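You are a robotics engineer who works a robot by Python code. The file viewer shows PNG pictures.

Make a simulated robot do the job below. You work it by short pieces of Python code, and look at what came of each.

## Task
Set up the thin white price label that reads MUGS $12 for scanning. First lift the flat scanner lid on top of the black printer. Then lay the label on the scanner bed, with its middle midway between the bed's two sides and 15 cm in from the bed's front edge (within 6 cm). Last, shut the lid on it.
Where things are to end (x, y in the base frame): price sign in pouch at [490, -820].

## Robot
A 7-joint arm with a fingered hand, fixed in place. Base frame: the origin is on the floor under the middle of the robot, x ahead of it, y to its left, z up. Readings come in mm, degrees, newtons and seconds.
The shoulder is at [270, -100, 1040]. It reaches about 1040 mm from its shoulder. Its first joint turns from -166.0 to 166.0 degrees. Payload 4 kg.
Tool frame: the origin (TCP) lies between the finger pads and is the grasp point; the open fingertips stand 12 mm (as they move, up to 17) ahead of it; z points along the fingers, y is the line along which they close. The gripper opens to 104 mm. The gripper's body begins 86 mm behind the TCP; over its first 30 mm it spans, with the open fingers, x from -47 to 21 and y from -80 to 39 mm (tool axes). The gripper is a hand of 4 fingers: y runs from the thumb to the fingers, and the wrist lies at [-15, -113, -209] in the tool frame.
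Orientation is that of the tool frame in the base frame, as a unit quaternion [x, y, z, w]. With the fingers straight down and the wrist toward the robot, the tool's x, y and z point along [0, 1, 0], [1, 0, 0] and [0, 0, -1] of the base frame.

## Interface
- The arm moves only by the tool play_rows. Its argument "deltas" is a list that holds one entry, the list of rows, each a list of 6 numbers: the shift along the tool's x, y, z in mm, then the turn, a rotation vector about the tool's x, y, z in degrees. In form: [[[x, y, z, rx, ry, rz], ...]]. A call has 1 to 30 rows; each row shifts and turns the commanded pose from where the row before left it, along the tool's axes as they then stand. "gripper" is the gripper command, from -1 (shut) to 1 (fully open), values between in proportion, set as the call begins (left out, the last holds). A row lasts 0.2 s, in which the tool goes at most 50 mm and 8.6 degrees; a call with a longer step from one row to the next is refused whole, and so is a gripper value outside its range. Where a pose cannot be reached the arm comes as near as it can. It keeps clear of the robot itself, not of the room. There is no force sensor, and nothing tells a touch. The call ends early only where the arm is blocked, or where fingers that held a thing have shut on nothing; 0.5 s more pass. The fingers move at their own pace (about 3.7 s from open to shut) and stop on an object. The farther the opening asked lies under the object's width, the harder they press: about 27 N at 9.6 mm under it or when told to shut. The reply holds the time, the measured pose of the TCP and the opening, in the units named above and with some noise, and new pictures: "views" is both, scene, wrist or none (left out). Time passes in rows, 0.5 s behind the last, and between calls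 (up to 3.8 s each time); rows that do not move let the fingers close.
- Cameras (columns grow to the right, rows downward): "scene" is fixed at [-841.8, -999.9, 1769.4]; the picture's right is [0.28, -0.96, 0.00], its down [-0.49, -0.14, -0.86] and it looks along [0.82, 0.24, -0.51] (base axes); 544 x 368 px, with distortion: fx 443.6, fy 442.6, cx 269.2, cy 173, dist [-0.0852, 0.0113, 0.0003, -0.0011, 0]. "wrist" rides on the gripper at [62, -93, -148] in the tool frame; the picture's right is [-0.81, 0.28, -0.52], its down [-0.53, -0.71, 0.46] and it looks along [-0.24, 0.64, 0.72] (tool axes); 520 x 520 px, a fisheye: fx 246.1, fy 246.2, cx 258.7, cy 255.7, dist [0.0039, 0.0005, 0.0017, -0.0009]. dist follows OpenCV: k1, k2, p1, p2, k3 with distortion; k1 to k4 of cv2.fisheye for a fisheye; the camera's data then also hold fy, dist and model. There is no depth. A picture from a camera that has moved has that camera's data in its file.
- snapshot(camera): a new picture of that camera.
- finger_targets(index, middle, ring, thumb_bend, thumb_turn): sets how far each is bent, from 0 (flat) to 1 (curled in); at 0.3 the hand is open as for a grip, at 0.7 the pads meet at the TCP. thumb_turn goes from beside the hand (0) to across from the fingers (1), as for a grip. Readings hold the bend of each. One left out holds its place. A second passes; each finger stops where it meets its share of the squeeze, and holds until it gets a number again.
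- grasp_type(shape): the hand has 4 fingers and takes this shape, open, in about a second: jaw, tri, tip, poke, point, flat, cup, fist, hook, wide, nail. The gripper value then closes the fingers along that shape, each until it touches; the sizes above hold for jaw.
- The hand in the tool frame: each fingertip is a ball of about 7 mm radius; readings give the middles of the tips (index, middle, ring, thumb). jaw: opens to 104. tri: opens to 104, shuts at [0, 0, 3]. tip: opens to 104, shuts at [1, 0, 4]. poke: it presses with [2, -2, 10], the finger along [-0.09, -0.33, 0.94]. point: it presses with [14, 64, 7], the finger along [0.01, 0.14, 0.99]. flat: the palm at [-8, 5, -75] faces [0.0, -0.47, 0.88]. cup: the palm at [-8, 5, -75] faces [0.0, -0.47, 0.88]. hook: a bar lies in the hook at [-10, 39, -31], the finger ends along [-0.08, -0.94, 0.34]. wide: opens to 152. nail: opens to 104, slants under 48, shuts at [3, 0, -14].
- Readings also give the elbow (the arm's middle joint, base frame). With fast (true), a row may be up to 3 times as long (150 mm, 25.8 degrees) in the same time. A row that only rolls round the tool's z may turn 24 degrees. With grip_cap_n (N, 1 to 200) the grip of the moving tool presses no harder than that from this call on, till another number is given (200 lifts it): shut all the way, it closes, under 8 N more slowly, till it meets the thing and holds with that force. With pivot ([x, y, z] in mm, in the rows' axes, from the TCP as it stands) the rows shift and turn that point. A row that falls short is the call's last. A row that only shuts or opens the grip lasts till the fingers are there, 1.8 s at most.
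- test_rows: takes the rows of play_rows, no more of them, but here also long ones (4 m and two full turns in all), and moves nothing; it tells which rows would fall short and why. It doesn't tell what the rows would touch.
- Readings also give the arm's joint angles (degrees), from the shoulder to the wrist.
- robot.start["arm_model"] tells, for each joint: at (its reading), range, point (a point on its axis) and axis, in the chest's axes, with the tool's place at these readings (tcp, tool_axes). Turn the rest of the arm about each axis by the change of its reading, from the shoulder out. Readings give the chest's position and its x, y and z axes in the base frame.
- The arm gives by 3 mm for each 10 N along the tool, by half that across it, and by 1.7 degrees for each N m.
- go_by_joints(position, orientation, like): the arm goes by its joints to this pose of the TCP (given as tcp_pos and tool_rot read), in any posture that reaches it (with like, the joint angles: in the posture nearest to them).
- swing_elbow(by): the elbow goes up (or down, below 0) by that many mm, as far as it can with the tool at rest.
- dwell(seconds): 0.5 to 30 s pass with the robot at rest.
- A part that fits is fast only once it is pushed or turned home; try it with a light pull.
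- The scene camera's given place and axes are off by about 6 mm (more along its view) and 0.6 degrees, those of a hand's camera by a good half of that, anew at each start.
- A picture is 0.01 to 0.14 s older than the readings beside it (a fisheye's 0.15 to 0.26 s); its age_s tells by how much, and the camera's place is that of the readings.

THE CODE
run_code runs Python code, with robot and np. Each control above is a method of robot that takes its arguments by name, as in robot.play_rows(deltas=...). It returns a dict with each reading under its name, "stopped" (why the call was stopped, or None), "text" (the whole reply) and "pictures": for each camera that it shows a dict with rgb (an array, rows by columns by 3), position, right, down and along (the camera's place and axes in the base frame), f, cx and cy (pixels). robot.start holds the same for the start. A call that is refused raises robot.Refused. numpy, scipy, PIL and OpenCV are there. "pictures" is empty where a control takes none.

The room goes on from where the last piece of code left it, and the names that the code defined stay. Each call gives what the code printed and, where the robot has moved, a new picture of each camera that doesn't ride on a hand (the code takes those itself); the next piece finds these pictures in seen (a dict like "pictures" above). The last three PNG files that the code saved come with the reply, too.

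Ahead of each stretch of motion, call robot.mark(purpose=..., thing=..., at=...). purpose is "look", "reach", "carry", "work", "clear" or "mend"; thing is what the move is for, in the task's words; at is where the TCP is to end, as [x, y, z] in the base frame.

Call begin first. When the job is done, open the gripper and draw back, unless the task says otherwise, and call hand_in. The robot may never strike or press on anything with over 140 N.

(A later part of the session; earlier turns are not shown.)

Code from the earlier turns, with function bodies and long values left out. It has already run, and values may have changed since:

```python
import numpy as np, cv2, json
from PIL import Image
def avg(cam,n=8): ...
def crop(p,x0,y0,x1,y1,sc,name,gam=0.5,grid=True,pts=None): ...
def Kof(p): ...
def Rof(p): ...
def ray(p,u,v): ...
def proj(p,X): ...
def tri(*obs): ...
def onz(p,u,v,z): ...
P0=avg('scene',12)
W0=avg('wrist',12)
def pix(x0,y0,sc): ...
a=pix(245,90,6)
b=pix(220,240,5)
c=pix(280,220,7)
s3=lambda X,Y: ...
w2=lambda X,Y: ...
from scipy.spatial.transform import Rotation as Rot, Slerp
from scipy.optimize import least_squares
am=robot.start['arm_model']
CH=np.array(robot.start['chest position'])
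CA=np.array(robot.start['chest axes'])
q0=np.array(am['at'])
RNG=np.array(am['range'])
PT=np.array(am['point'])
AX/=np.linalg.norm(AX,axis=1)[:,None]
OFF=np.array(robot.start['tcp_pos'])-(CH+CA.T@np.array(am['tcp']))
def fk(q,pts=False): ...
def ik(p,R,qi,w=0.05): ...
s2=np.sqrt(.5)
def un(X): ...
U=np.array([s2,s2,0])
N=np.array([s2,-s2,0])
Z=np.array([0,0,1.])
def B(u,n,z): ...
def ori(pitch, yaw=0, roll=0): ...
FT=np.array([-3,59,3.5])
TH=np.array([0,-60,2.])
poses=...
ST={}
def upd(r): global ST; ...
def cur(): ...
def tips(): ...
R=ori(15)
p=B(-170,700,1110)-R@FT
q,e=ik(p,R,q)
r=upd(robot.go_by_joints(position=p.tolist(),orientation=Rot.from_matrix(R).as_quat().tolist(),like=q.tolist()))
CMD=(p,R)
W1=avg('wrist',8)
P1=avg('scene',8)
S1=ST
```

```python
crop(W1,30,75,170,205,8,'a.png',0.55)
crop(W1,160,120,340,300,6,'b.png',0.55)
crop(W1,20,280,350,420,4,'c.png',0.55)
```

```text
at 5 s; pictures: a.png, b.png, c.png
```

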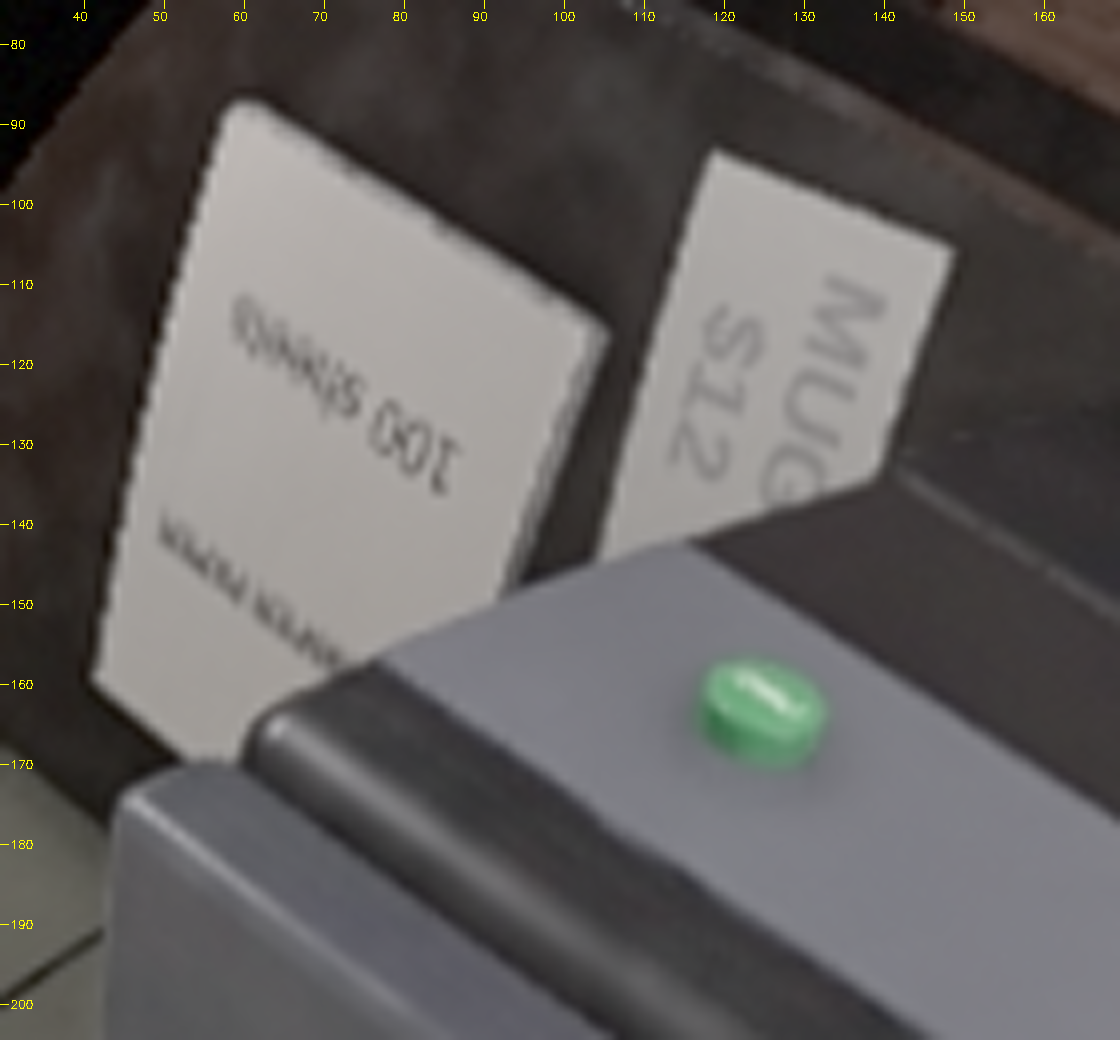

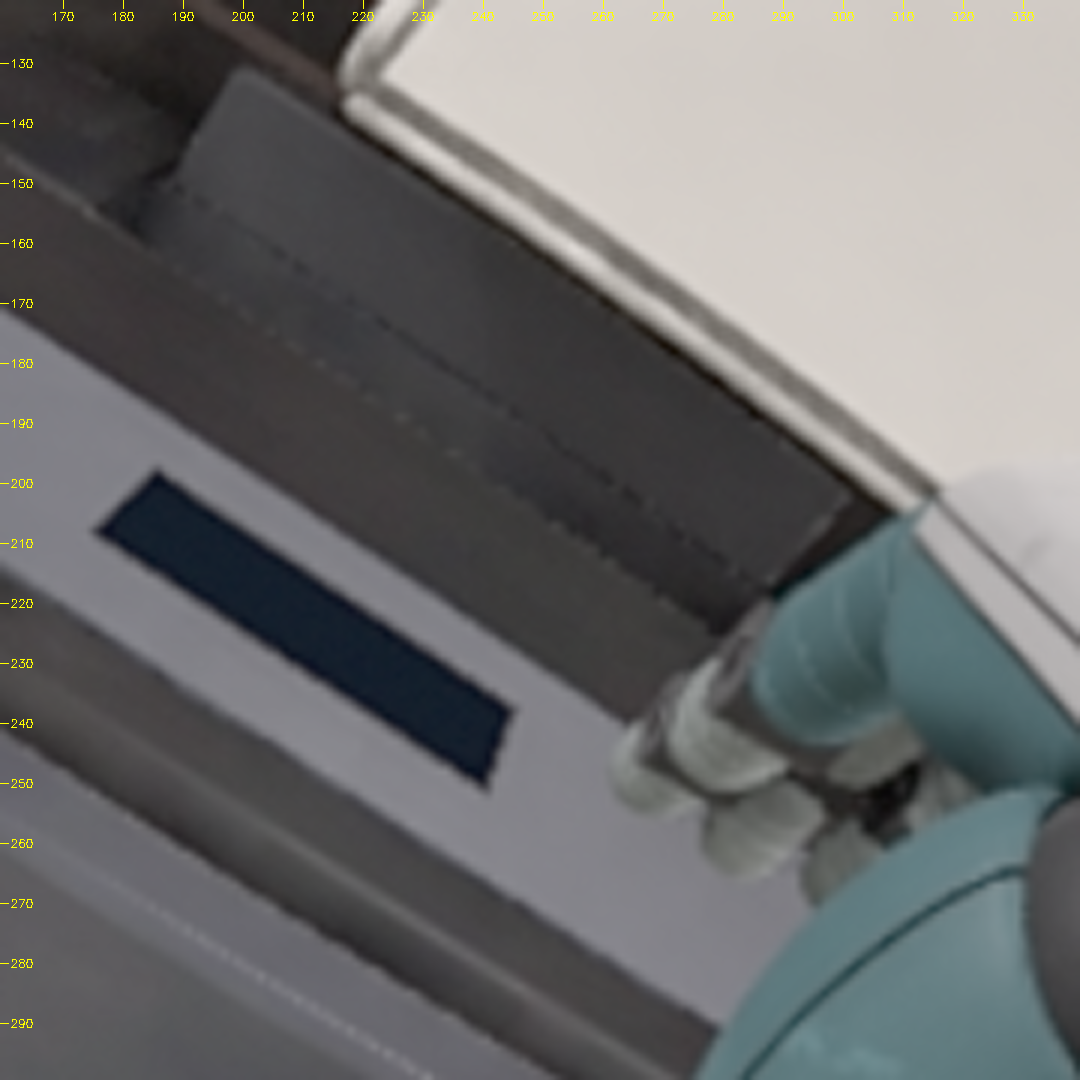

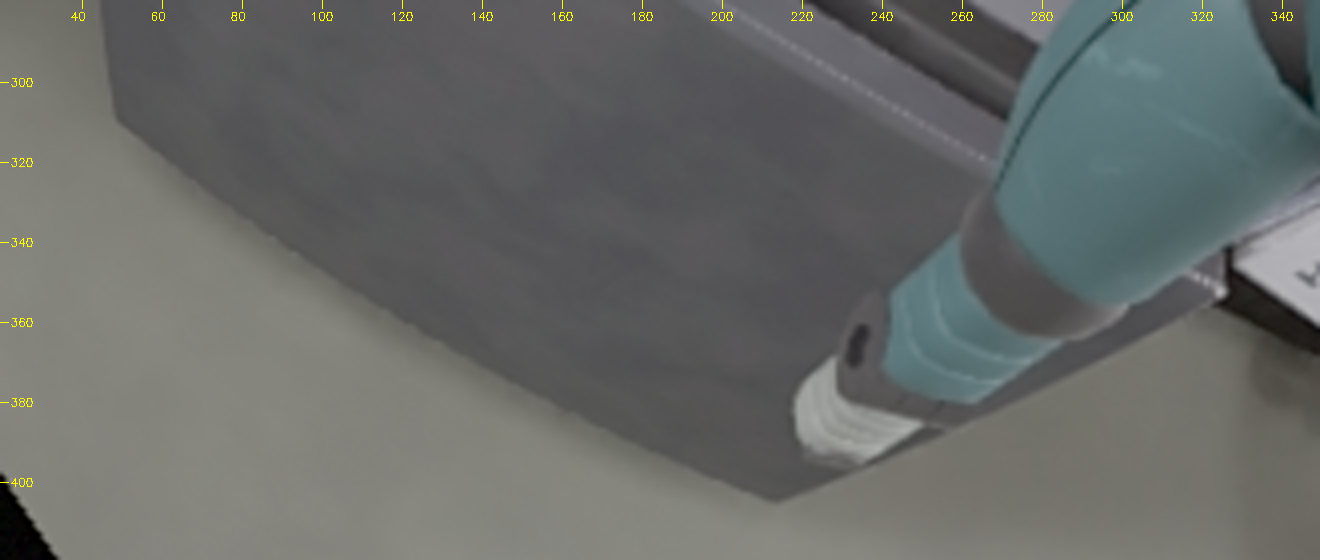

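```python
def tipsW(S):
    p=np.array(S['tcp_pos']);R=Rot.from_quat(S['tool_rot']).as_matrix();return np.array([p+R@np.array(t) for t in S['fingertips']])
S0=robot.start
print(proj(P0,tipsW(S0)),proj(P1,tipsW(S1)),proj(W1,tipsW(S1)))
crop(P0,135,35,200,90,14,'a.png',0.7,pts=proj(P0,tipsW(S0)))
crop(P1,230,95,310,195,11,'b.png',0.6,pts=proj(P1,tipsW(S1)))
crop(W1,200,220,330,410,6,'c.png',0.6,pts=proj(W1,tipsW(S1)))
```

```text
[[172.9  63.4]
 [179.   64. ]
 [184.4  63.4]
 [153.1  76.9]] [[262.1 147.2]
 [259.8 145.5]
 [256.7 143.6]
 [269.6 112.4]] [[269.1 245.5]
 [284.  255.1]
 [299.2 262.8]
 [230.8 374.4]]
at 5 s; pictures: a.png, b.png, c.png
```

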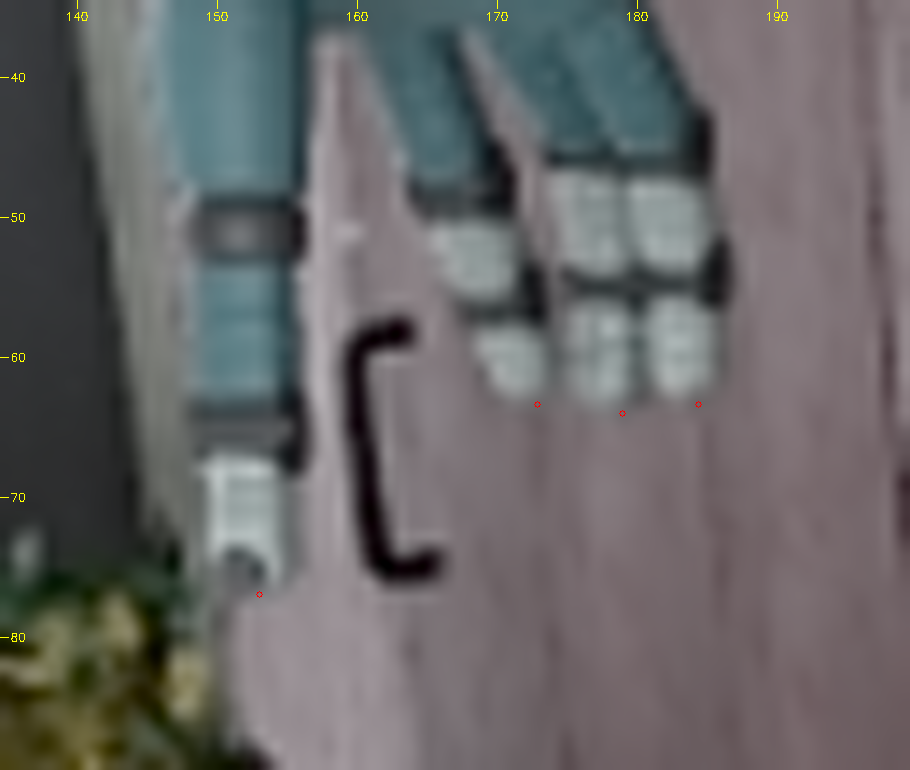

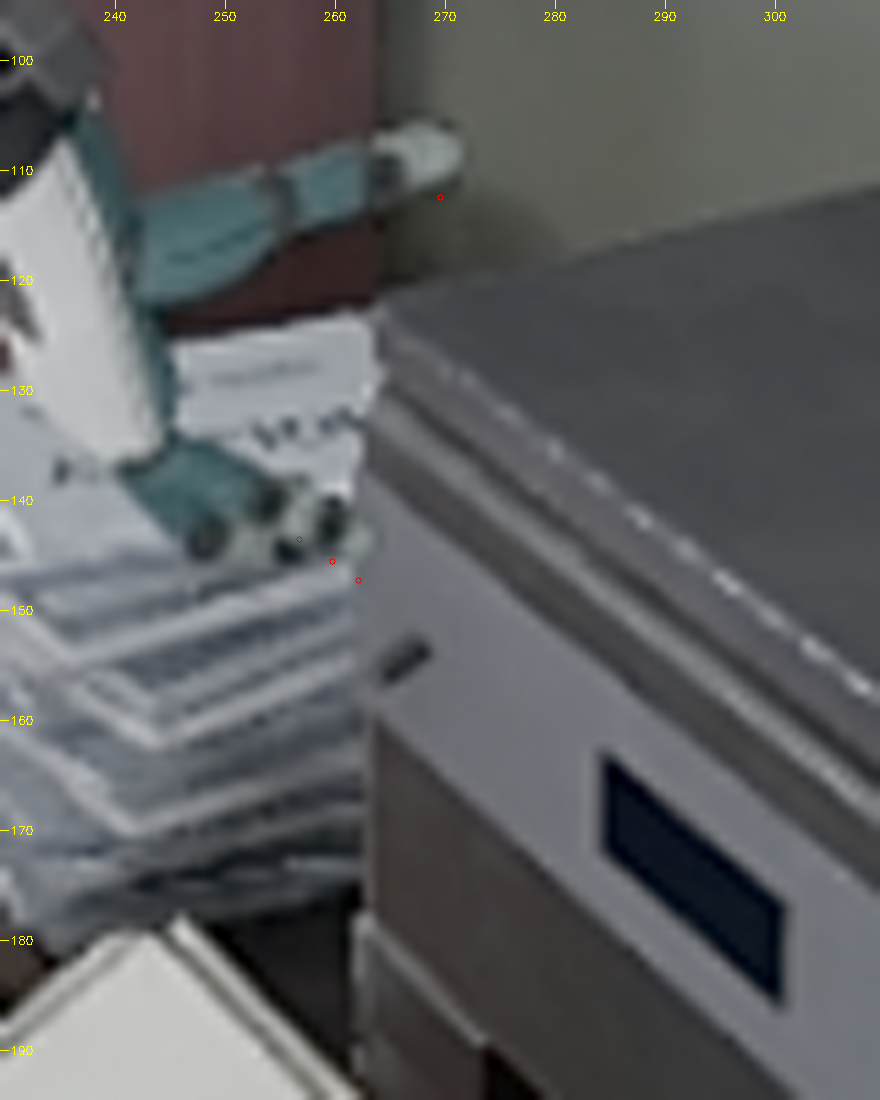

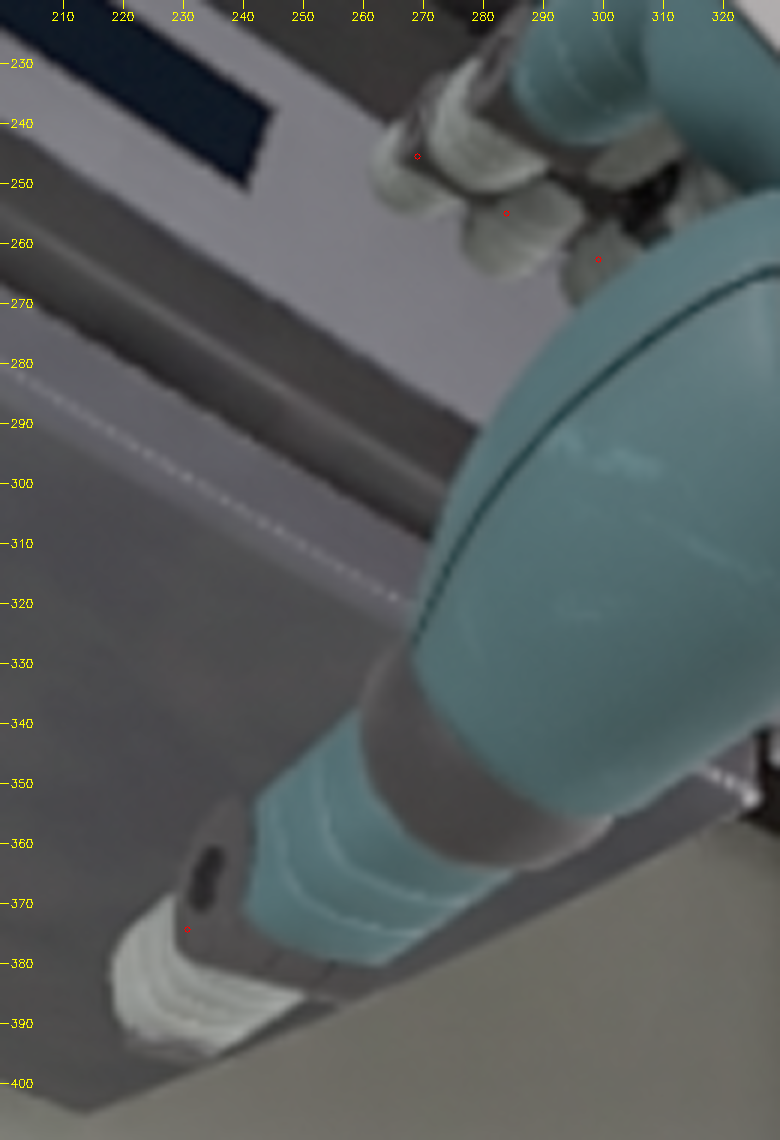

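```python
d=pix(30,75,8);e_=pix(160,120,6);f_=pix(20,280,4);g=pix(230,95,11);h=pix(300,340,18);i_=pix(310,160,20);j_=pix(0,260,3);k_=pix(150,40,4)
VIEWS={'P':P0,'W0':W0,'W1':W1}
OBS={
'lab_FL':{'P':c(387,464),'W0':b(261,848),'W1':d(956,249)},
'lab_FR':{'P':c(546,604),'W0':b(322,950),'W1':d(713,147)},
'lab_BR':{'P':c(787,452),'W0':b(446,839)},
'btn':{'P':i_(181,770),'W0':h(103,592),'W1':d(766,697)},
'slot':{'P':g(404,660),'W0':b(211,179)},
'panelBL':{'P':a(111,418),'W0':b(158,134)},
'panelBR':{'P':a(517,782),'W0':h(85,905),'W1':d(686,540)},
'panelTR':{'P':i_(468,708),'W0':h(462,868),'W1':d(376,657)},
'dTL':{'P':g(602,747),'W1':e_(488,794)},'dBL':{'P':g(602,851),'W1':e_(514,711)},'dTR':{'P':g(787,905),'W1':e_(93,530)},'dBR':{'P':g(783,1010),'W1':e_(157,468)},
'lidFR':{'P':i_(547,388),'W0':h(745,822),'W1':d(128,802)},
'lidFL':{'P':a(113,197),'W1':f_(1224,295)},
'lidBL':{'P':a(578,86),'W1':f_(777,504)},
'lidBR':{'P':a(1075,366),'W1':f_(116,121)},
'papFR':{'W0':b(481,1119),'W1':d(232,95)},'papBR':{'W0':b(664,952),'W1':d(90,682)},
'binTR':{'P':k_(530,711),'W1':e_(343,100)},
'binlidTR':{'P':k_(511,712),'W1':e_(377,77)},
'trayR':{'P':c(140,178),'W1':e_(240,65)},
'cartC':{'P':s3(508,580),'W0':j_(412,32),'W1':w2(922,333)},
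'tabBR':{'W0':b(737,1022),'W1':w2(42,318)},
}
KNOWN=[('P',X,uv,0.8) for X,uv in zip(tipsW(S0),[(171.3,60.5),(177.4,61.0),(183,60.6),(151.9,73.8)])]+[('P',tipsW(S1)[3],(268.9,108.8),0.8),('P',tipsW(S1)[0],(261.3,143.7),1.)]
KNOWN+=[('W1',X,uv,s) for X,uv,s in zip(tipsW(S1),[(268.3,248.2),(283.3,258.3),(299.8,265.3),(230,381.5)],[1.5,1.5,1.5,3])]
def corr(p,x,x2=np.zeros(6)):
    q=dict(p);R=Rof(p);uu,_,vv=np.linalg.svd(R);R=uu@vv;x=x+x2
    q['position']=p['position']+R.T@x[:3];R2=Rot.from_rotvec(np.radians(x[3:])).as_matrix()@R
    q['right'],q['down'],q['along']=R2;return q
def BA(verbose=True):
    global XS,XW,PTS,CV
    names=list(OBS);wv=[v for v in VIEWS if v!='P']
    X0=np.concatenate([tri(*[(VIEWS[v],*uv) for v,uv in OBS[n].items()])[0] for n in names])
    nv=12+6*len(wv)
    def cams(x): return {v:(corr(VIEWS[v],x[:6]) if v=='P' else corr(VIEWS[v],x[6:12],x[12+6*wv.index(v):18+6*wv.index(v)])) for v in VIEWS}
    def f(x):
        C=cams(x);r=[x[:6]/[4,4,7,.4,.4,.4],x[6:12]/[2.2,2.2,3.5,.22,.22,.22],x[12:nv]/np.tile([.7,.7,.7,.08,.08,.08],len(wv))]
        X=x[nv:].reshape(-1,3)
        for v in VIEWS:
            idx=[i for i,n in enumerate(names) if v in OBS[n]]
            if idx: r.append(((proj(C[v],X[idx])-np.array([OBS[names[i]][v] for i in idx]))/0.45).ravel())
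        for v,Xk,uv,s in KNOWN: r.append((proj(C[v],Xk)[0]-uv)/s)
        return np.concatenate(r)
    r=least_squares(f,np.r_[np.zeros(nv),X0],loss='soft_l1',x_scale='jac')
    XS=r.x[:6];XW=r.x[6:12];CV=cams(r.x);PTS=dict(zip(names,r.x[nv:].reshape(-1,3)))
    print('scene',XS.round(2).tolist(),'wrist',XW.round(2).tolist(),r.cost)
    if verbose:
        for n in names: print(n,un(PTS[n]),{v:np.round(proj(CV[v],PTS[n])[0]-uv,1).tolist() for v,uv in OBS[n].items()})
BA()
```

```text
scene [0.36, 1.44, -1.96, 0.44, -0.01, -0.49] wrist [0.56, -1.62, 2.98, -0.04, 0.04, 0.03] 16.65187113939712
lab_FL [-522.4  769.   743.1] {'P': [-0.2, 0.1], 'W0': [0.4, 0.3], 'W1': [0.1, 0.2]}
lab_FR [-624.6  778.7  744. ] {'P': [-0.3, 0.2], 'W0': [0.0, -0.0], 'W1': [-0.2, 0.2]}
lab_BR [-608.2  931.4  744.7] {'P': [0.1, -0.2], 'W0': [-0.3, 0.1]}
btn [-390.   778.9  996.5] {'P': [-0.8, 0.3], 'W0': [0.1, 0.5], 'W1': [-0.0, 0.3]}
slot [-59.6 777.3 991.7] {'P': [-0.2, 0.2], 'W0': [0.2, -0.1]}
panelBL [ -7.2 791.1 942.5] {'P': [-0.2, 0.2], 'W0': [0.3, -0.1]}
panelBR [-449.5  787.8  948.1] {'P': [-0.3, 0.3], 'W0': [-0.2, -0.6], 'W1': [-0.4, 0.1]}
panelTR [-450.3  788.2 1040.3] {'P': [-0.1, 0.3], 'W0': [-0.3, -0.3], 'W1': [-0.3, 0.1]}
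dTL [-174.6  785.8 1014.2] {'P': [-0.0, 0.0], 'W1': [-0.0, 0.0]}
dBL [-175.3  785.9  976.8] {'P': [-0.0, 0.0], 'W1': [-0.0, 0.0]}
dTR [-284.4  784.  1015.8] {'P': [-0.0, 0.0], 'W1': [-0.0, 0.0]}
dBR [-284.2  783.7  978.7] {'P': [-0.1, 0.1], 'W1': [-0.1, 0.1]}
lidFR [-452.6  796.8 1095.7] {'P': [0.1, -0.1], 'W0': [0.2, -0.2], 'W1': [0.1, -0.2]}
lidFL [  -0.7  800.  1092.9] {'P': [0.2, -0.2], 'W1': [0.0, -0.1]}
lidBL [  -8.6 1142.4 1099. ] {'P': [0.0, -0.2], 'W1': [0.0, -0.1]}
lidBR [-450.4 1144.5 1098.7] {'P': [0.1, -1.0], 'W1': [0.1, -0.3]}
papFR [-858.8  842.7  749.8] {'W0': [0.1, 0.0], 'W1': [0.0, -0.0]}
papBR [-856.3 1099.1  763.9] {'W0': [-0.4, 0.1], 'W1': [-0.2, 0.2]}
binTR [-305.7  703.   897.1] {'P': [0.4, -0.1], 'W1': [0.1, -0.1]}
binlidTR [-301.1  692.1  897.4] {'P': [1.5, -0.2], 'W1': [0.2, -0.2]}
trayR [-359.9  738.3  804.4] {'P': [0.0, -0.0], 'W1': [0.0, -0.0]}
cartC [ 78.6 438.6 854.5] {'P': [0.1, 0.2], 'W0': [0.1, 0.3], 'W1': [0.2, 0.2]}
tabBR [-1028.1  1187.5   736.4] {'W0': [-0.3, 0.1], 'W1': [-0.1, 0.2]}
at 5 s; pictures: none, as the robot has not moved
```

```python
import scipy.ndimage as ndi
def samp(p,X):
    uv=proj(p,X);gimg=p['rgb'].mean(2);return ndi.map_coordinates(gimg,[uv[:,1],uv[:,0]],order=1)
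zs=np.arange(1030,1112,0.5)
img=np.full((900,1200,3),255,np.uint8)
for v,us,col in [('P',np.linspace(-400,-100,150),(255,0,0)),('W1',np.linspace(-380,-190,150),(0,140,0)),('W0',np.linspace(-430,-365,60),(0,0,255))]:
    pr=np.array([samp(CV[v],[B(u,795+(u+225)*0.008,z) for u in us]).mean() for z in zs])
    pr=(pr-pr.min())/(pr.max()-pr.min())
    cv2.polylines(img,[np.stack([(zs-1030)*14,850-pr*800],1).astype(np.int32)],False,col,2)
    o=un(CV[v]['position']);print(v,o,'slope',(o[2]-1080)/(795-o[1]))
for z in range(1030,1112,5): cv2.line(img,((z-1030)*14,0),((z-1030)*14,860),(200,200,200));cv2.putText(img,str(z),((z-1030)*14-15,880),0,.45,(0,0,0))
Image.fromarray(img).save('a.png')
crop(W1,35,150,90,195,20,'b.png',0.55)
```

```text
P [-1304.6   111.   1769.2] slope 1.0074811241980723
W1 [-234.7  592.7 1293.6] slope 1.0562658390328405
W0 [-218.6  296.7 1569.3] slope 0.9818692855271994
at 5 s; pictures: a.png, b.png
```

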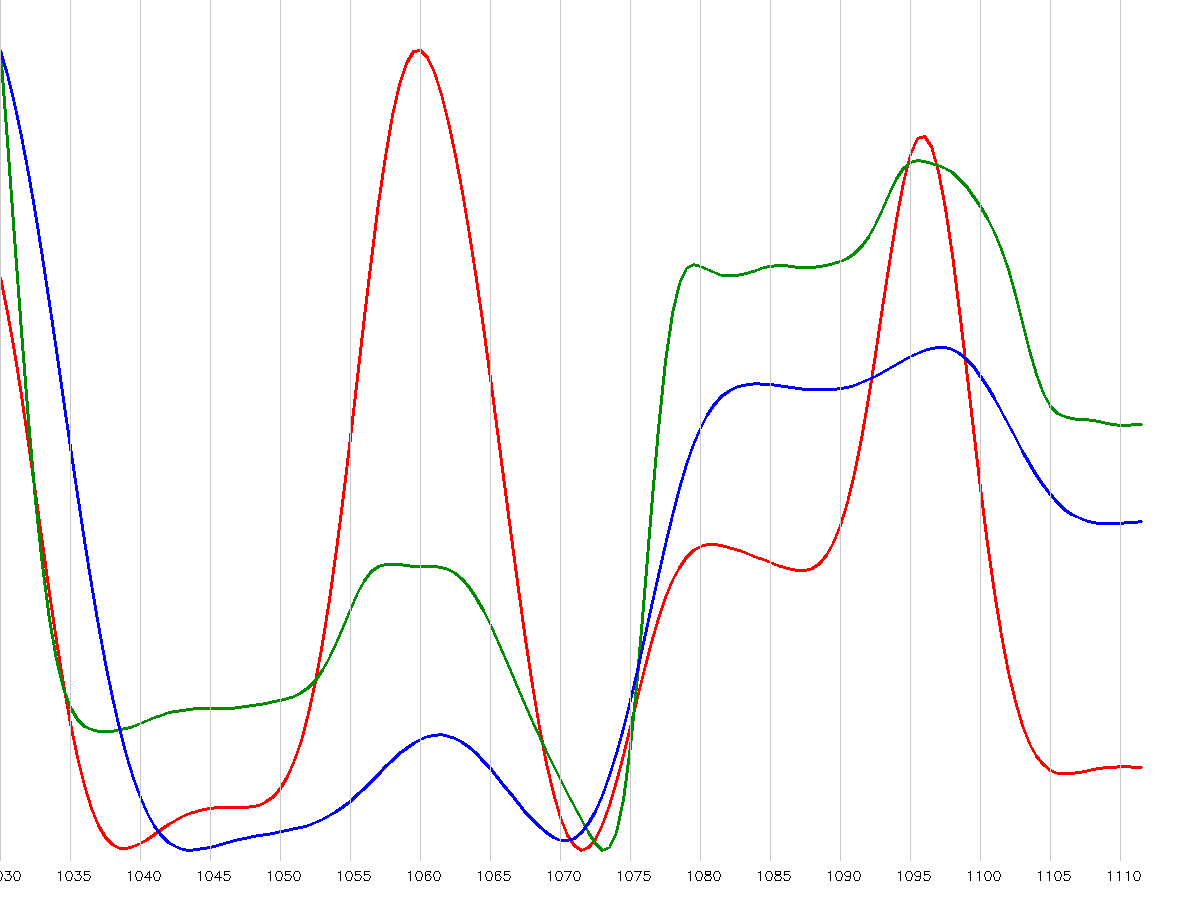

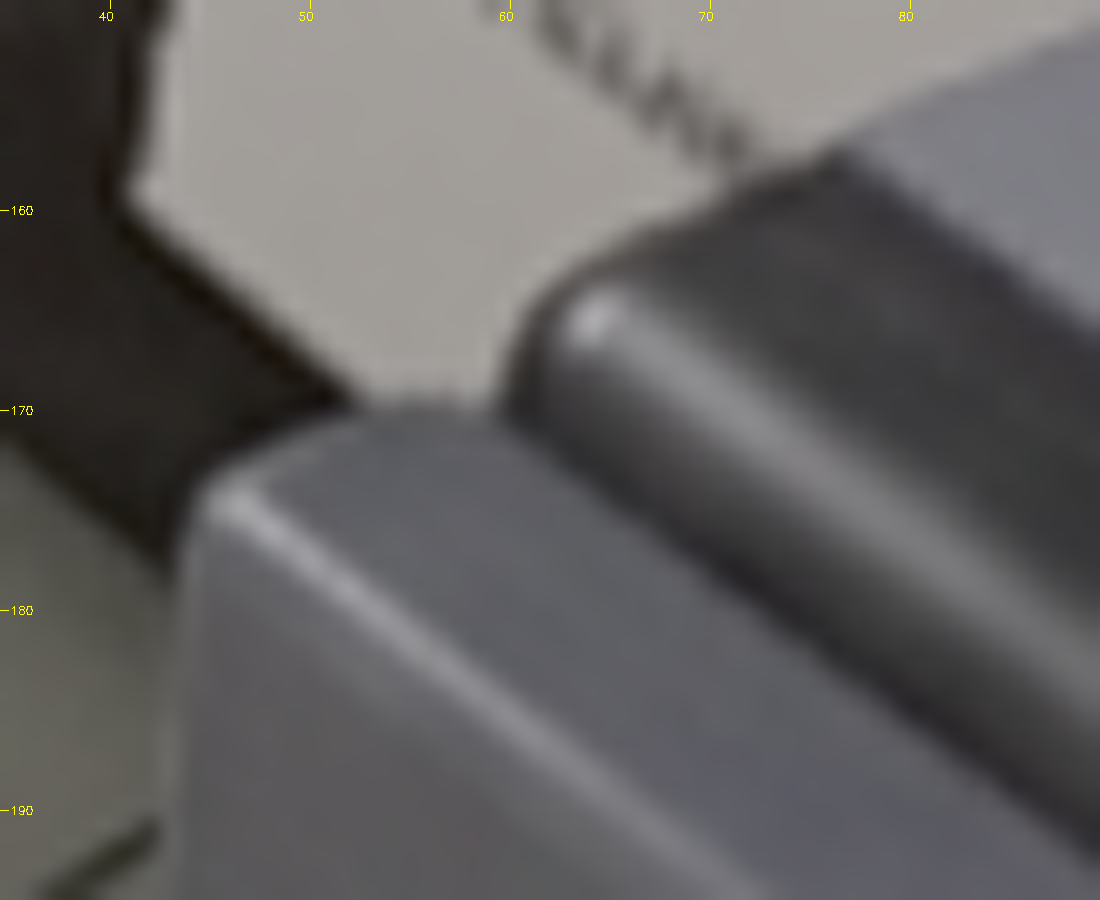

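```python
def rows_to(poses):
    p,R=CMD;rows=[]
    for p2,R2 in poses:
        rows.append(np.r_[R.T@(p2-p),np.degrees(Rot.from_matrix(R.T@R2).as_rotvec())].tolist());p,R=p2,R2
    return rows
def seg(A,Bp,step=30,deg=6,t=np.zeros(3),ease=True):
    (p,R),(p2,R2)=A,Bp;rv=Rot.from_matrix(R.T@R2).as_rotvec()
    a_,b_=p+R@t,p2+R2@t
    m=max(np.linalg.norm(p2-p)/step,np.linalg.norm(b_-a_)/step,np.degrees(np.linalg.norm(rv))/deg)
    n=max(1,int(np.ceil(m*(1.25 if ease else 1))));out=[]
    for i in range(1,n+1):
        s=i/n
        if ease: s=.5*s+.5*(3*s*s-2*s**3)
        Ri=R@Rot.from_rotvec(rv*s).as_matrix();out.append((a_+(b_-a_)*s-Ri@t,Ri))
    return out
def status():
    p,R=cur()
    print('t',ST['time_s'],'tcp',un(p),'err',un(p-CMD[0]),'rot err',np.round(np.degrees(Rot.from_matrix(CMD[1].T@R).as_rotvec()),2).tolist(),'w',ST['gripper_width'])
    print(' tool tips',ST['fingertips'],'bend',ST['bend']);print(' tips',tips().round(1).tolist());print(' q',ST['joint angles'],'elbow',un(ST['elbow']))
def play(poses,**kw):
    global CMD
    for i in range(0,len(poses),30):
        ch=poses[i:i+30];r=upd(robot.play_rows(deltas=[rows_to(ch)],**kw));CMD=ch[-1]
        if r['stopped']: print(r['text']);break
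    status();return r
def at(X,R,t): return (X-R@t,R)
def wr(n=6): return corr(avg('wrist',n),XW)
def sc(n=6): return corr(avg('scene',n),XS)
FM=np.array([-11.4,59,3.4])
T=at(B(-165,782,1079),ori(15,-4),FM)
robot.mark(purpose='reach',thing='scanner lid',at=T[0].tolist())
r=play(seg(CMD,T,step=20,t=FM));print(r['text'])
W2r=avg('wrist',8);W2=corr(W2r,XW);P2=sc();S2=ST
crop(W2,0,0,520,520,2,'a.png',0.6,pts=proj(W2,[B(u,795+(u+225)*.008,z) for u in range(-450,0,50) for z in (1076,1098)]+[PTS[k] for k in PTS]))
crop(W2,170,130,330,290,7,'b.png',0.6,pts=proj(W2,[B(u,795+(u+225)*.008,z) for u in range(-450,0,25) for z in (1076,1098)]+[PTS[k] for k in PTS]))
crop(P2,240,100,330,190,11,'c.png',0.55,pts=proj(P2,tipsW(ST)))
```

```text
t 6.7 tcp [-176.4  793.2 1136.7] err [ 0.9  0.1 -0.2] rot err [-0.25, -0.06, -0.2] w 103.8
 tool tips [[5.9, 57.5, 2.5], [-11.4, 59.0, 3.4], [-27.5, 59.1, 0.5], [0.2, -59.1, 2.3]] bend [0.3, 0.3, 0.3, 0.3, 0.97]
 tips [[-181.6, 780.1, 1080.6], [-164.3, 781.8, 1078.8], [-148.1, 780.1, 1079.5], [-177.6, 811.0, 1193.1]]
 q [-43.2, -16.5, -115.3, 111.2, 4.8, 27.6, 147.6] elbow [ -18.6  293.2 1445. ]
time_s: 6.7
tcp_pos: [436.2, -685.6, 1136.7]
tool_rot: [-0.28, 0.744, -0.569, 0.212]
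gripper_width: 103.8
shape: jaw
bend: [0.3, 0.3, 0.3, 0.3, 0.97]
fingertips: [[5.9, 57.5, 2.5], [-11.4, 59.0, 3.4], [-27.5, 59.1, 0.5], [0.2, -59.1, 2.3]]
joint angles: [-43.2, -16.5, -115.3, 111.2, 4.8, 27.6, 147.6]
elbow: [194.2, -220.5, 1445.0]
joints allow a turn about the tool's z of: [210.0, -30.0]
chest position: [270.9, -2.1, 1038.1]
chest axes: [[1.0, 0.0, -0.0012], [0.0, 1.0, 0.0018], [0.0012, -0.0018, 1.0]]
at 7 s; pictures: scene, a.png, b.png, c.png
```

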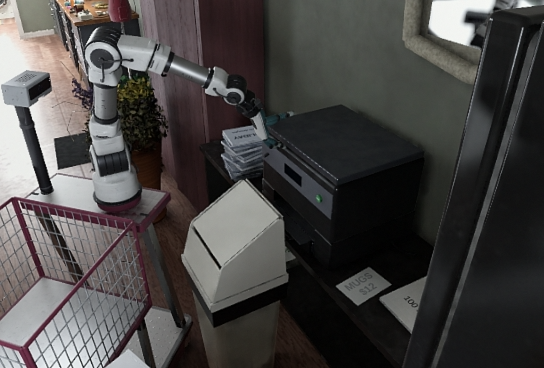

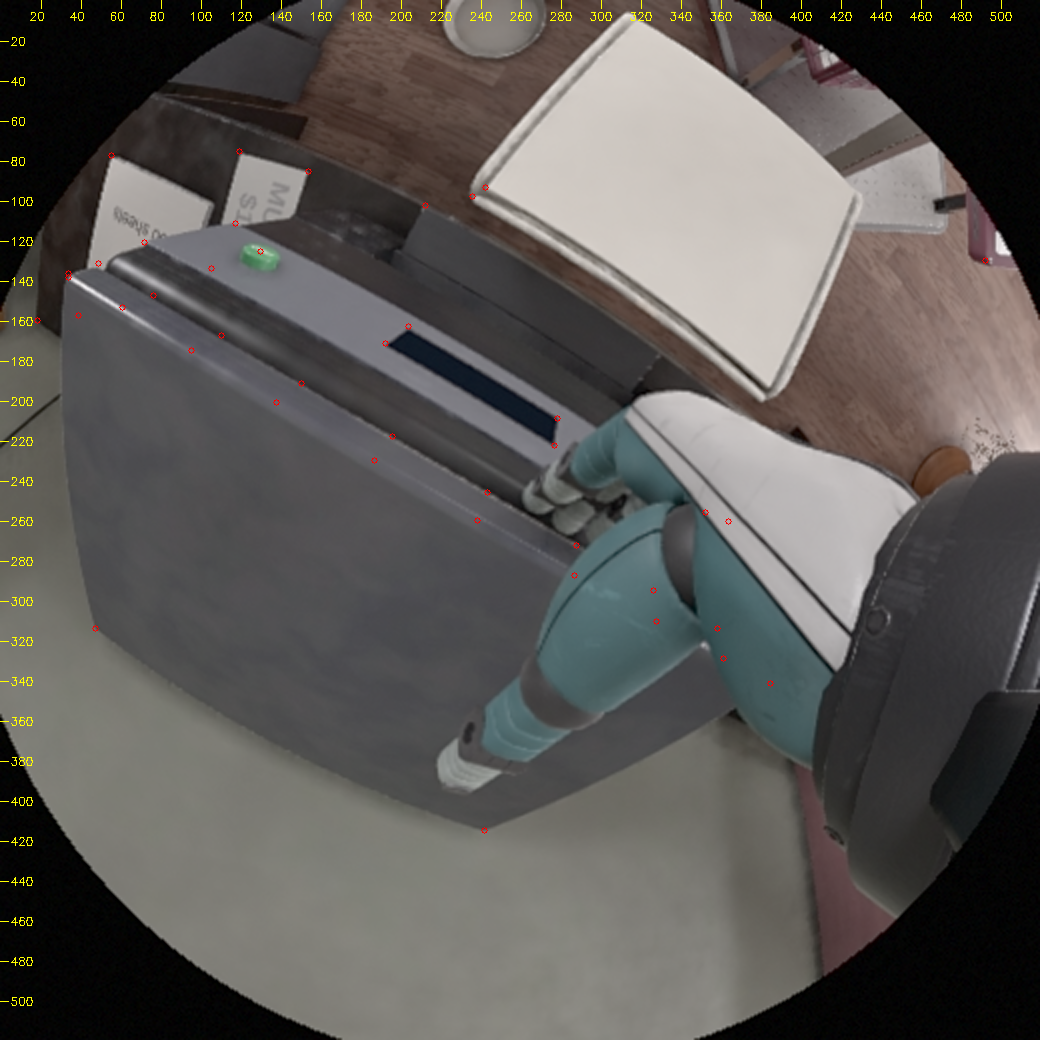

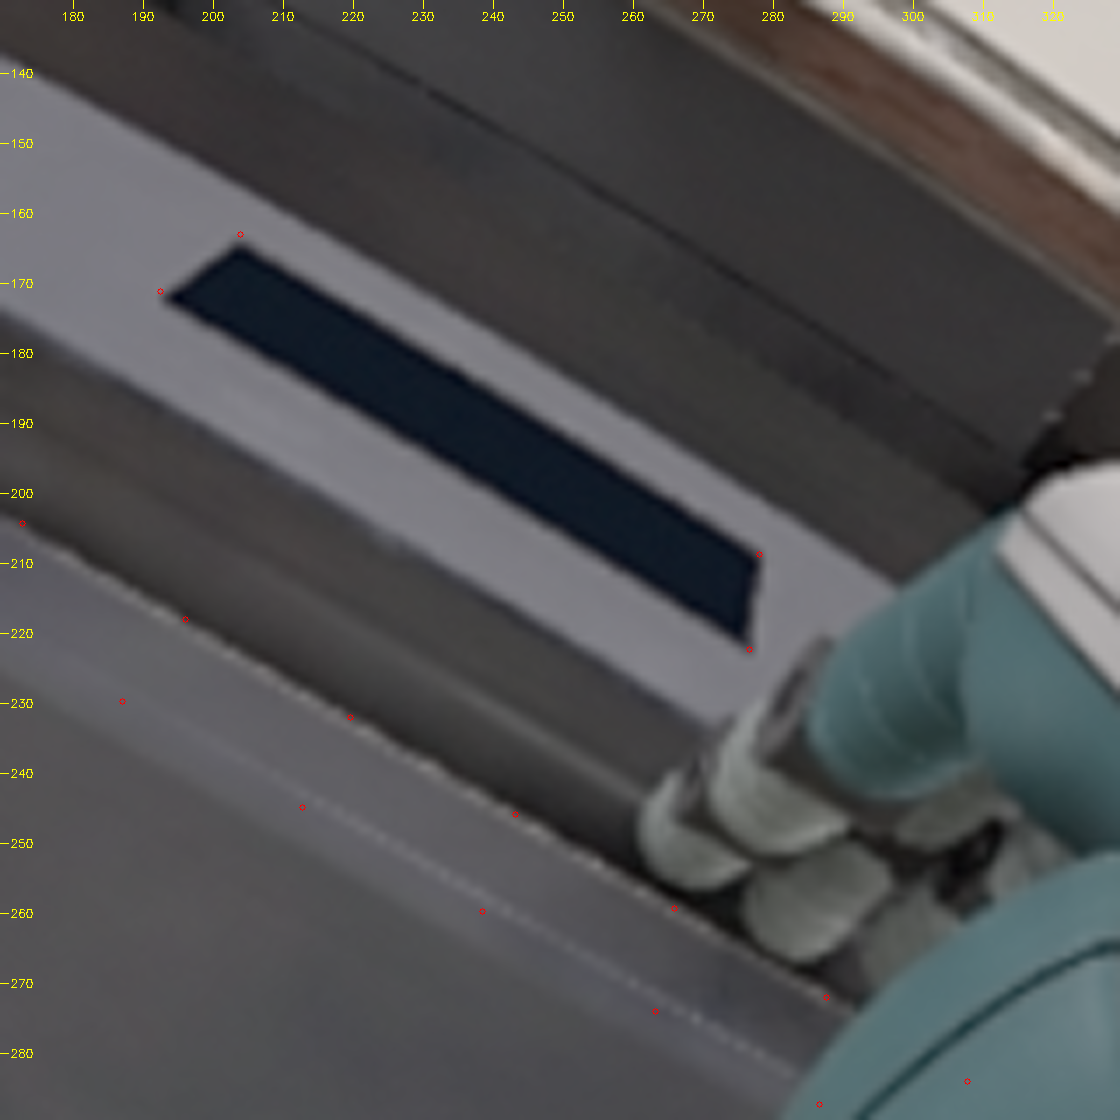

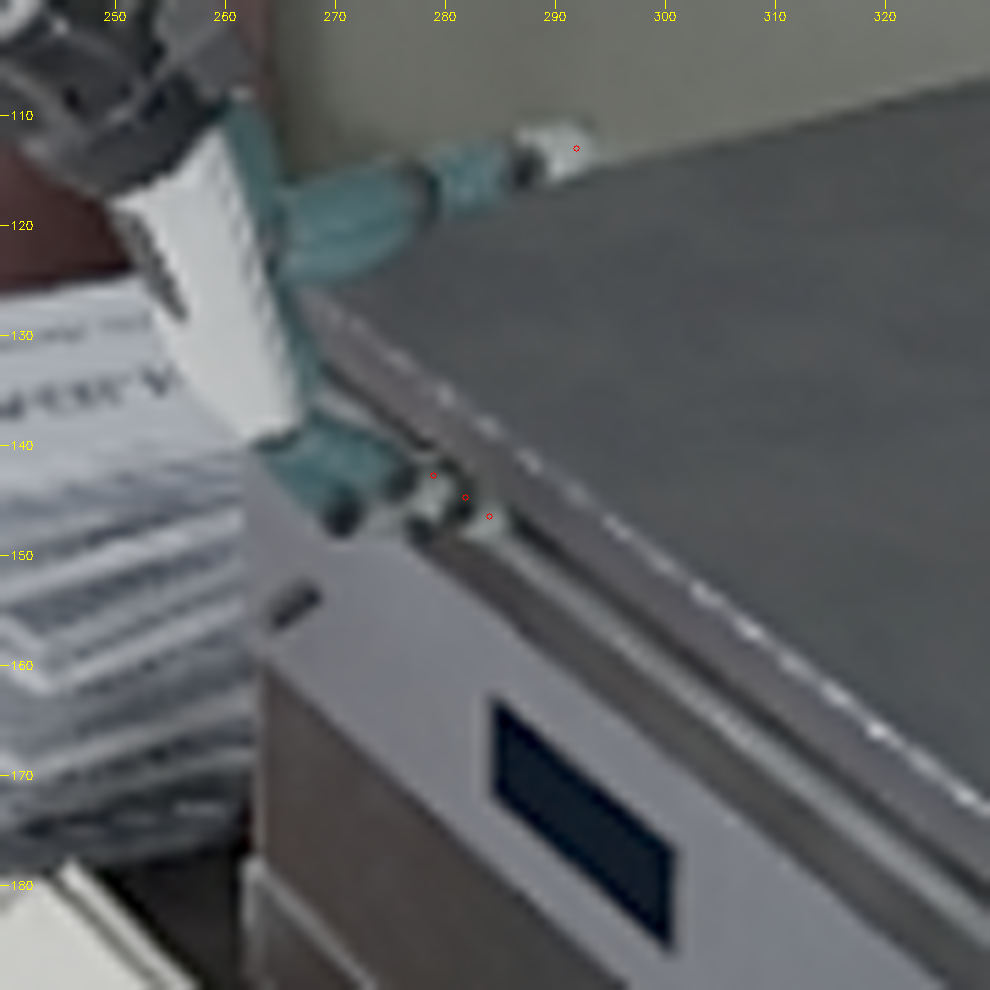

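```python
T=at(B(-165,793,1076),ori(15,-4),FM)
robot.mark(purpose='reach',thing='scanner lid',at=T[0].tolist())
r=play(seg(CMD,T,step=4,t=FM))
W3=wr()
crop(W3,170,130,330,290,6,'b.png',0.6,pts=proj(W3,[B(u,795+(u+225)*.008,z) for u in range(-450,0,25) for z in (1076,1098)]+[PTS[k] for k in PTS]))
```

```text
t 8.1 tcp [-178.2  800.6 1134.5] err [-1.  -3.6  0.6] rot err [-1.15, 0.04, -0.03] w 103.5
 tool tips [[5.9, 57.5, 2.5], [-11.0, 58.9, 4.3], [-27.5, 59.1, 0.5], [0.2, -59.1, 2.3]] bend [0.3, 0.3, 0.3, 0.3, 0.97]
 tips [[-183.2, 786.6, 1078.6], [-166.4, 789.1, 1076.7], [-149.7, 786.6, 1077.6], [-179.7, 819.2, 1190.6]]
 q [-47.3, -17.2, -118.5, 109.6, 2.6, 28.5, 150.2] elbow [ -19.6  300.2 1440.9]
at 8 s; pictures: scene, b.png
```

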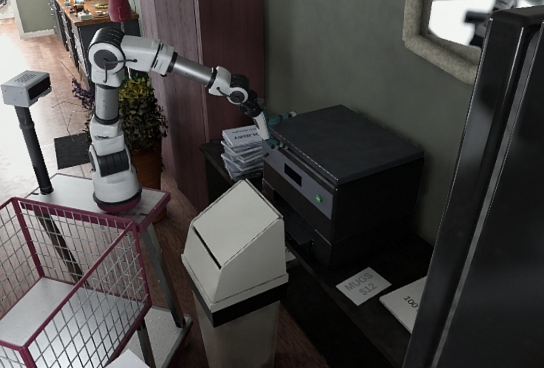

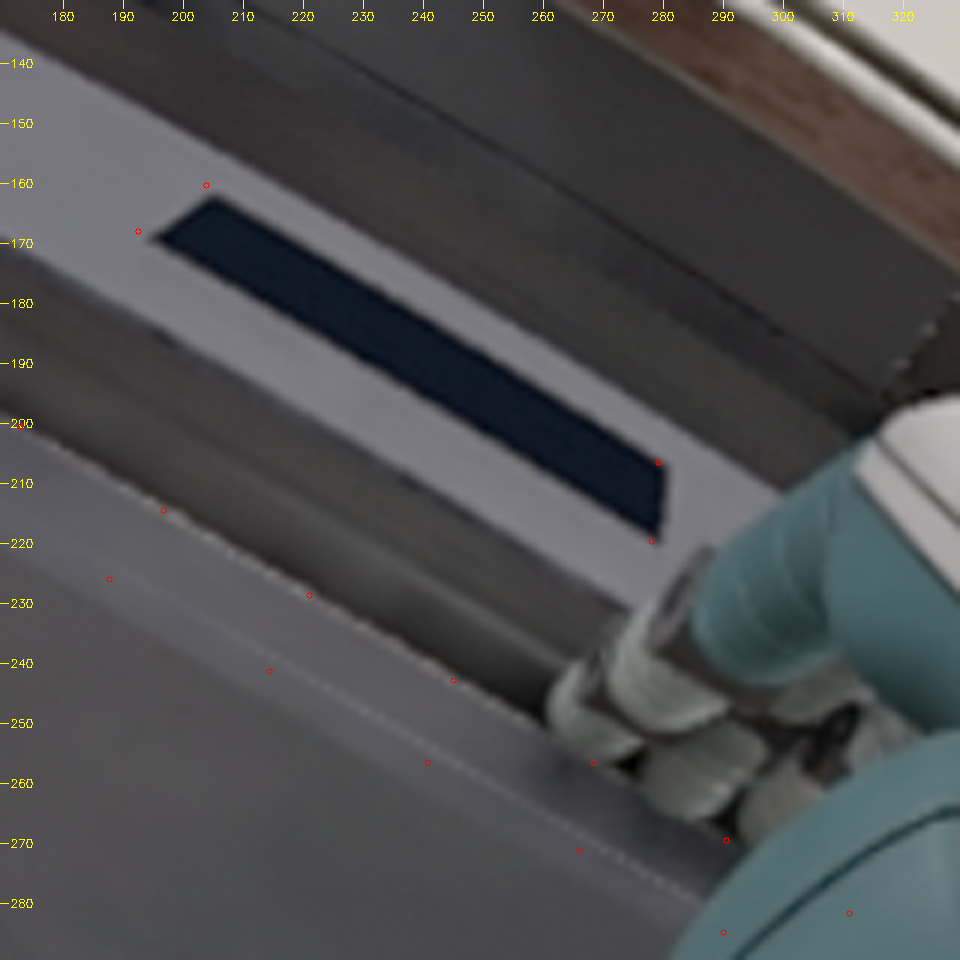

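```python
HN,HZ=1145.,1080.
def lidpt(th,rad,off,u=-165):
    # rad: distance from hinge toward the front; off: above hinge plane
    t=np.radians(th);return B(u,HN-rad*np.cos(t)+off*np.sin(t),HZ+rad*np.sin(t)+off*np.cos(t))
poses=[]
for s in np.linspace(0,1,9):
    poses.append(at(lidpt(7*s,349.5,-3.5-1.5*s),ori(15-15*s,-4),FM))
robot.mark(purpose='work',thing='scanner lid',at=poses[-1][0].tolist())
r=play(poses)
W4=wr();P4=sc()
def lidmarks(th): return [lidpt(th,350-(u+225)*.008,o,u) for u in range(-450,1,50) for o in (-4,18)]
crop(W4,0,0,520,520,2,'a.png',0.6,pts=proj(W4,lidmarks(7)+[PTS[k] for k in PTS]))
crop(P4,230,70,440,280,5,'c.png',0.55,pts=proj(P4,lidmarks(7)+[PTS[k] for k in PTS]))
```

```text
t 10.3 tcp [-176.4  789.8 1173.4] err [-0.2 -3.5 -3.2] rot err [-1.56, -0.15, -0.02] w 101.0
 tool tips [[5.6, 54.8, 3.7], [-11.3, 55.3, 4.3], [-27.1, 58.8, 0.1], [-0.3, -60.6, 2.1]] bend [0.32, 0.33, 0.3, 0.33, 0.97]
 tips [[-182.1, 791.7, 1118.5], [-165.3, 793.4, 1118.0], [-149.2, 790.2, 1114.6], [-176.3, 793.6, 1233.9]]
 q [-25.8, -21.4, -96.4, 116.7, 11.8, 14.5, 138.3] elbow [ -43.3  249.3 1433.1]
at 10 s; pictures: scene, a.png, c.png
```

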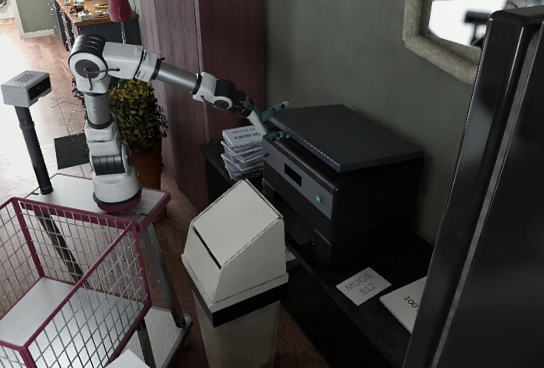

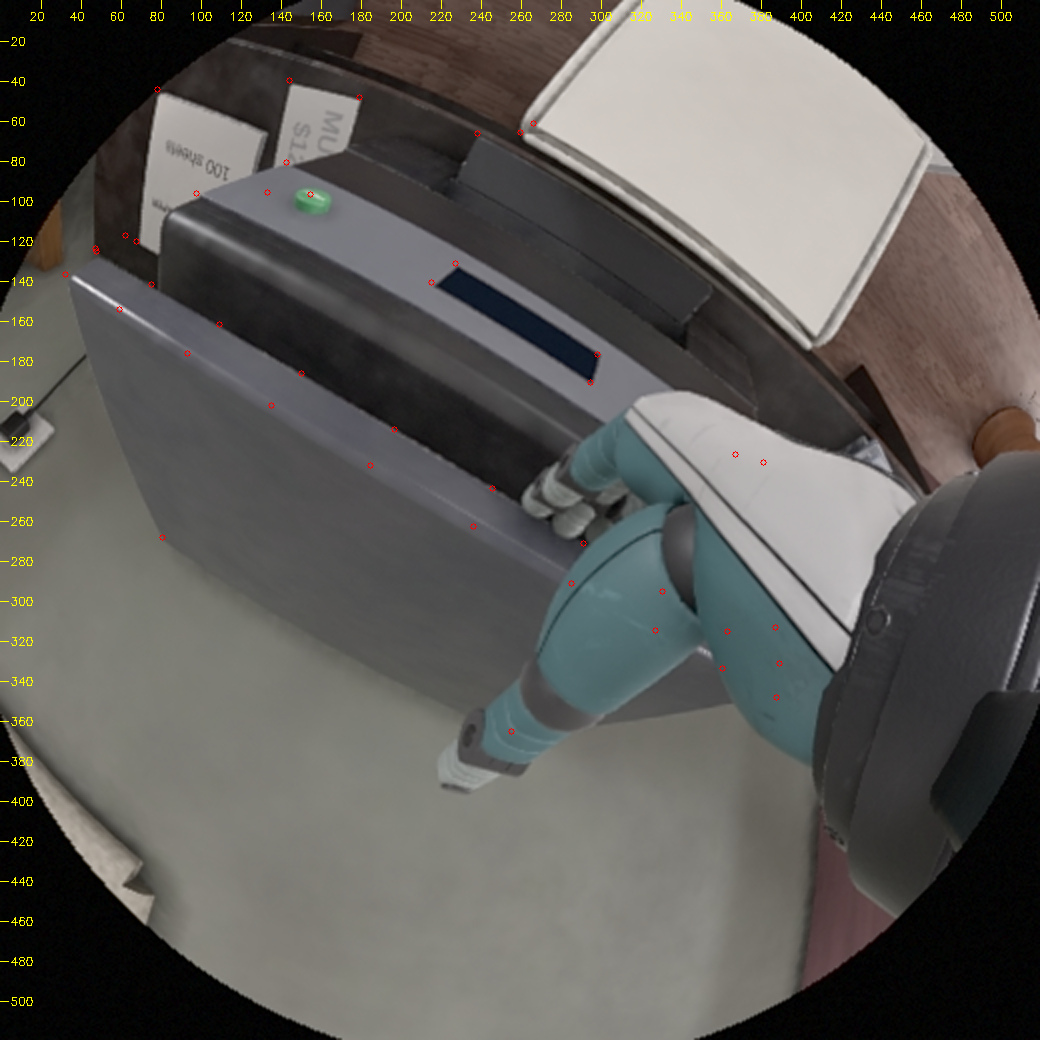

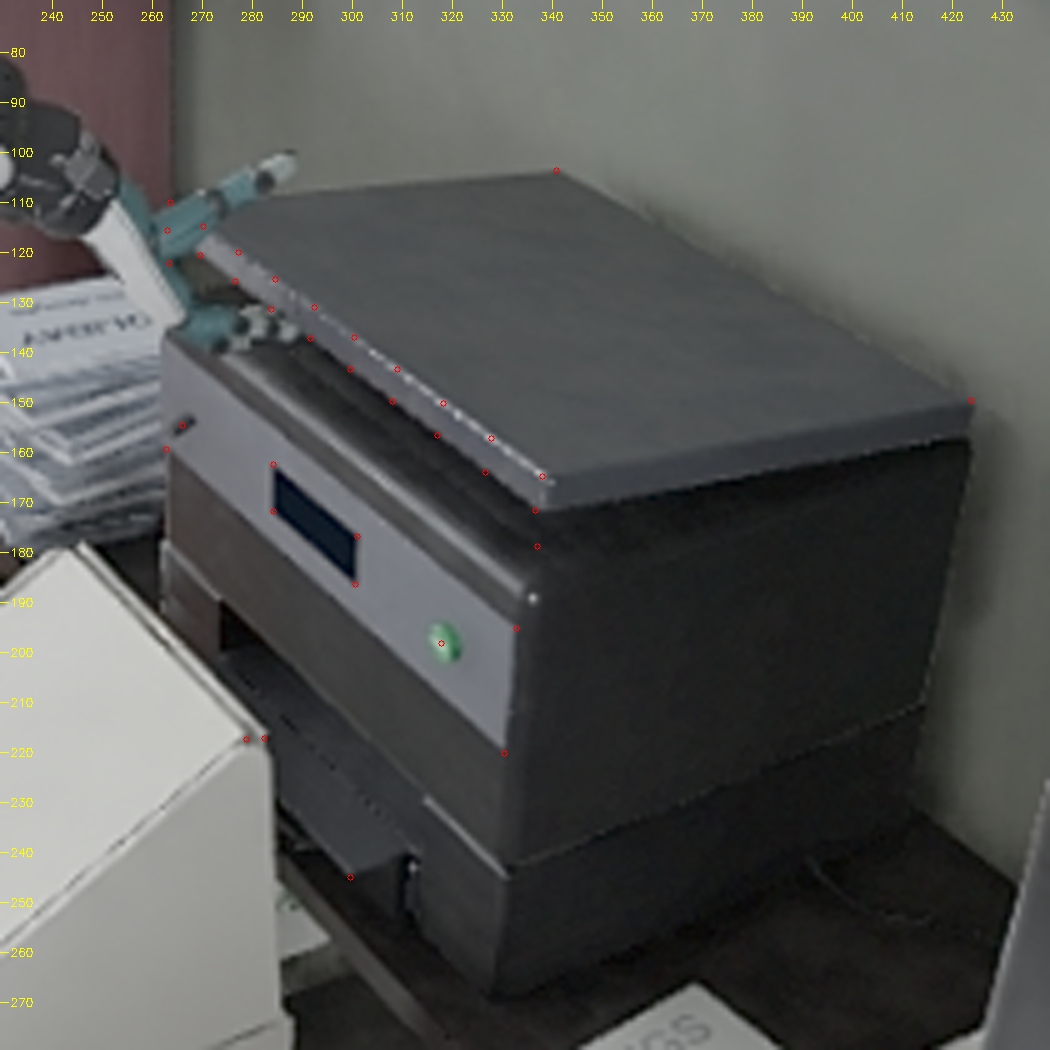

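```python
def lidang(p,us=np.linspace(-430,-240,80),lo=0,hi=14):
    ths=np.arange(lo,hi,0.05)
    pr=np.array([samp(p,[lidpt(t,350-(u+225)*.008,-4,u) for u in us]).mean() for t in ths])
    gr=np.gradient(ndi.gaussian_filter1d(pr,2));return round(float(ths[np.argmax(gr)]),2)
def shift(pa,pb,x0,y0,x1,y1):
    A=pa['rgb'][y0:y1,x0:x1].mean(2).astype(np.float32);Bb=pb['rgb'][y0:y1,x0:x1].mean(2).astype(np.float32)
    M=np.eye(2,3,dtype=np.float32);_,M=cv2.findTransformECC(A,Bb,M,cv2.MOTION_TRANSLATION);return np.round(M[:,2].astype(float),2).tolist()
print(lidang(P4),lidang(W4),'printer shift',shift(P0,P4,305,190,335,225),shift(P0,P4,280,160,305,190),'label',shift(P0,P4,330,260,395,310))
T=(CMD[0]+B(0,-1.0,-5),CMD[1])
robot.mark(purpose='work',thing='scanner lid',at=T[0].tolist())
r=play(seg(CMD,T,step=4))
W5=wr();P5=sc();print(lidang(P5),lidang(W5))
crop(W5,170,160,330,320,6,'b.png',0.6,pts=proj(W5,lidmarks(7)))
```

```text
10.1 10.15 printer shift [0.0, 0.02] [0.03, 0.02] label [0.01, -0.02]
t 11.2 tcp [-176.1  788.1 1171.2] err [ 0.1 -4.2 -0.4] rot err [-1.46, -0.25, 0.03] w 101.5
 tool tips [[5.6, 54.8, 3.7], [-11.0, 51.6, 5.4], [-26.6, 60.3, 0.2], [-0.3, -60.6, 2.1]] bend [0.32, 0.35, 0.3, 0.3, 0.97]
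 tips [[-181.8, 790.1, 1116.3], [-165.3, 792.9, 1119.5], [-149.4, 788.5, 1110.9], [-176.0, 791.8, 1231.7]]
 q [-25.7, -21.8, -96.3, 117.2, 11.8, 13.9, 138.0] elbow [ -45.4  247.5 1432. ]
10.15 10.6
at 11 s; pictures: scene, b.png
```

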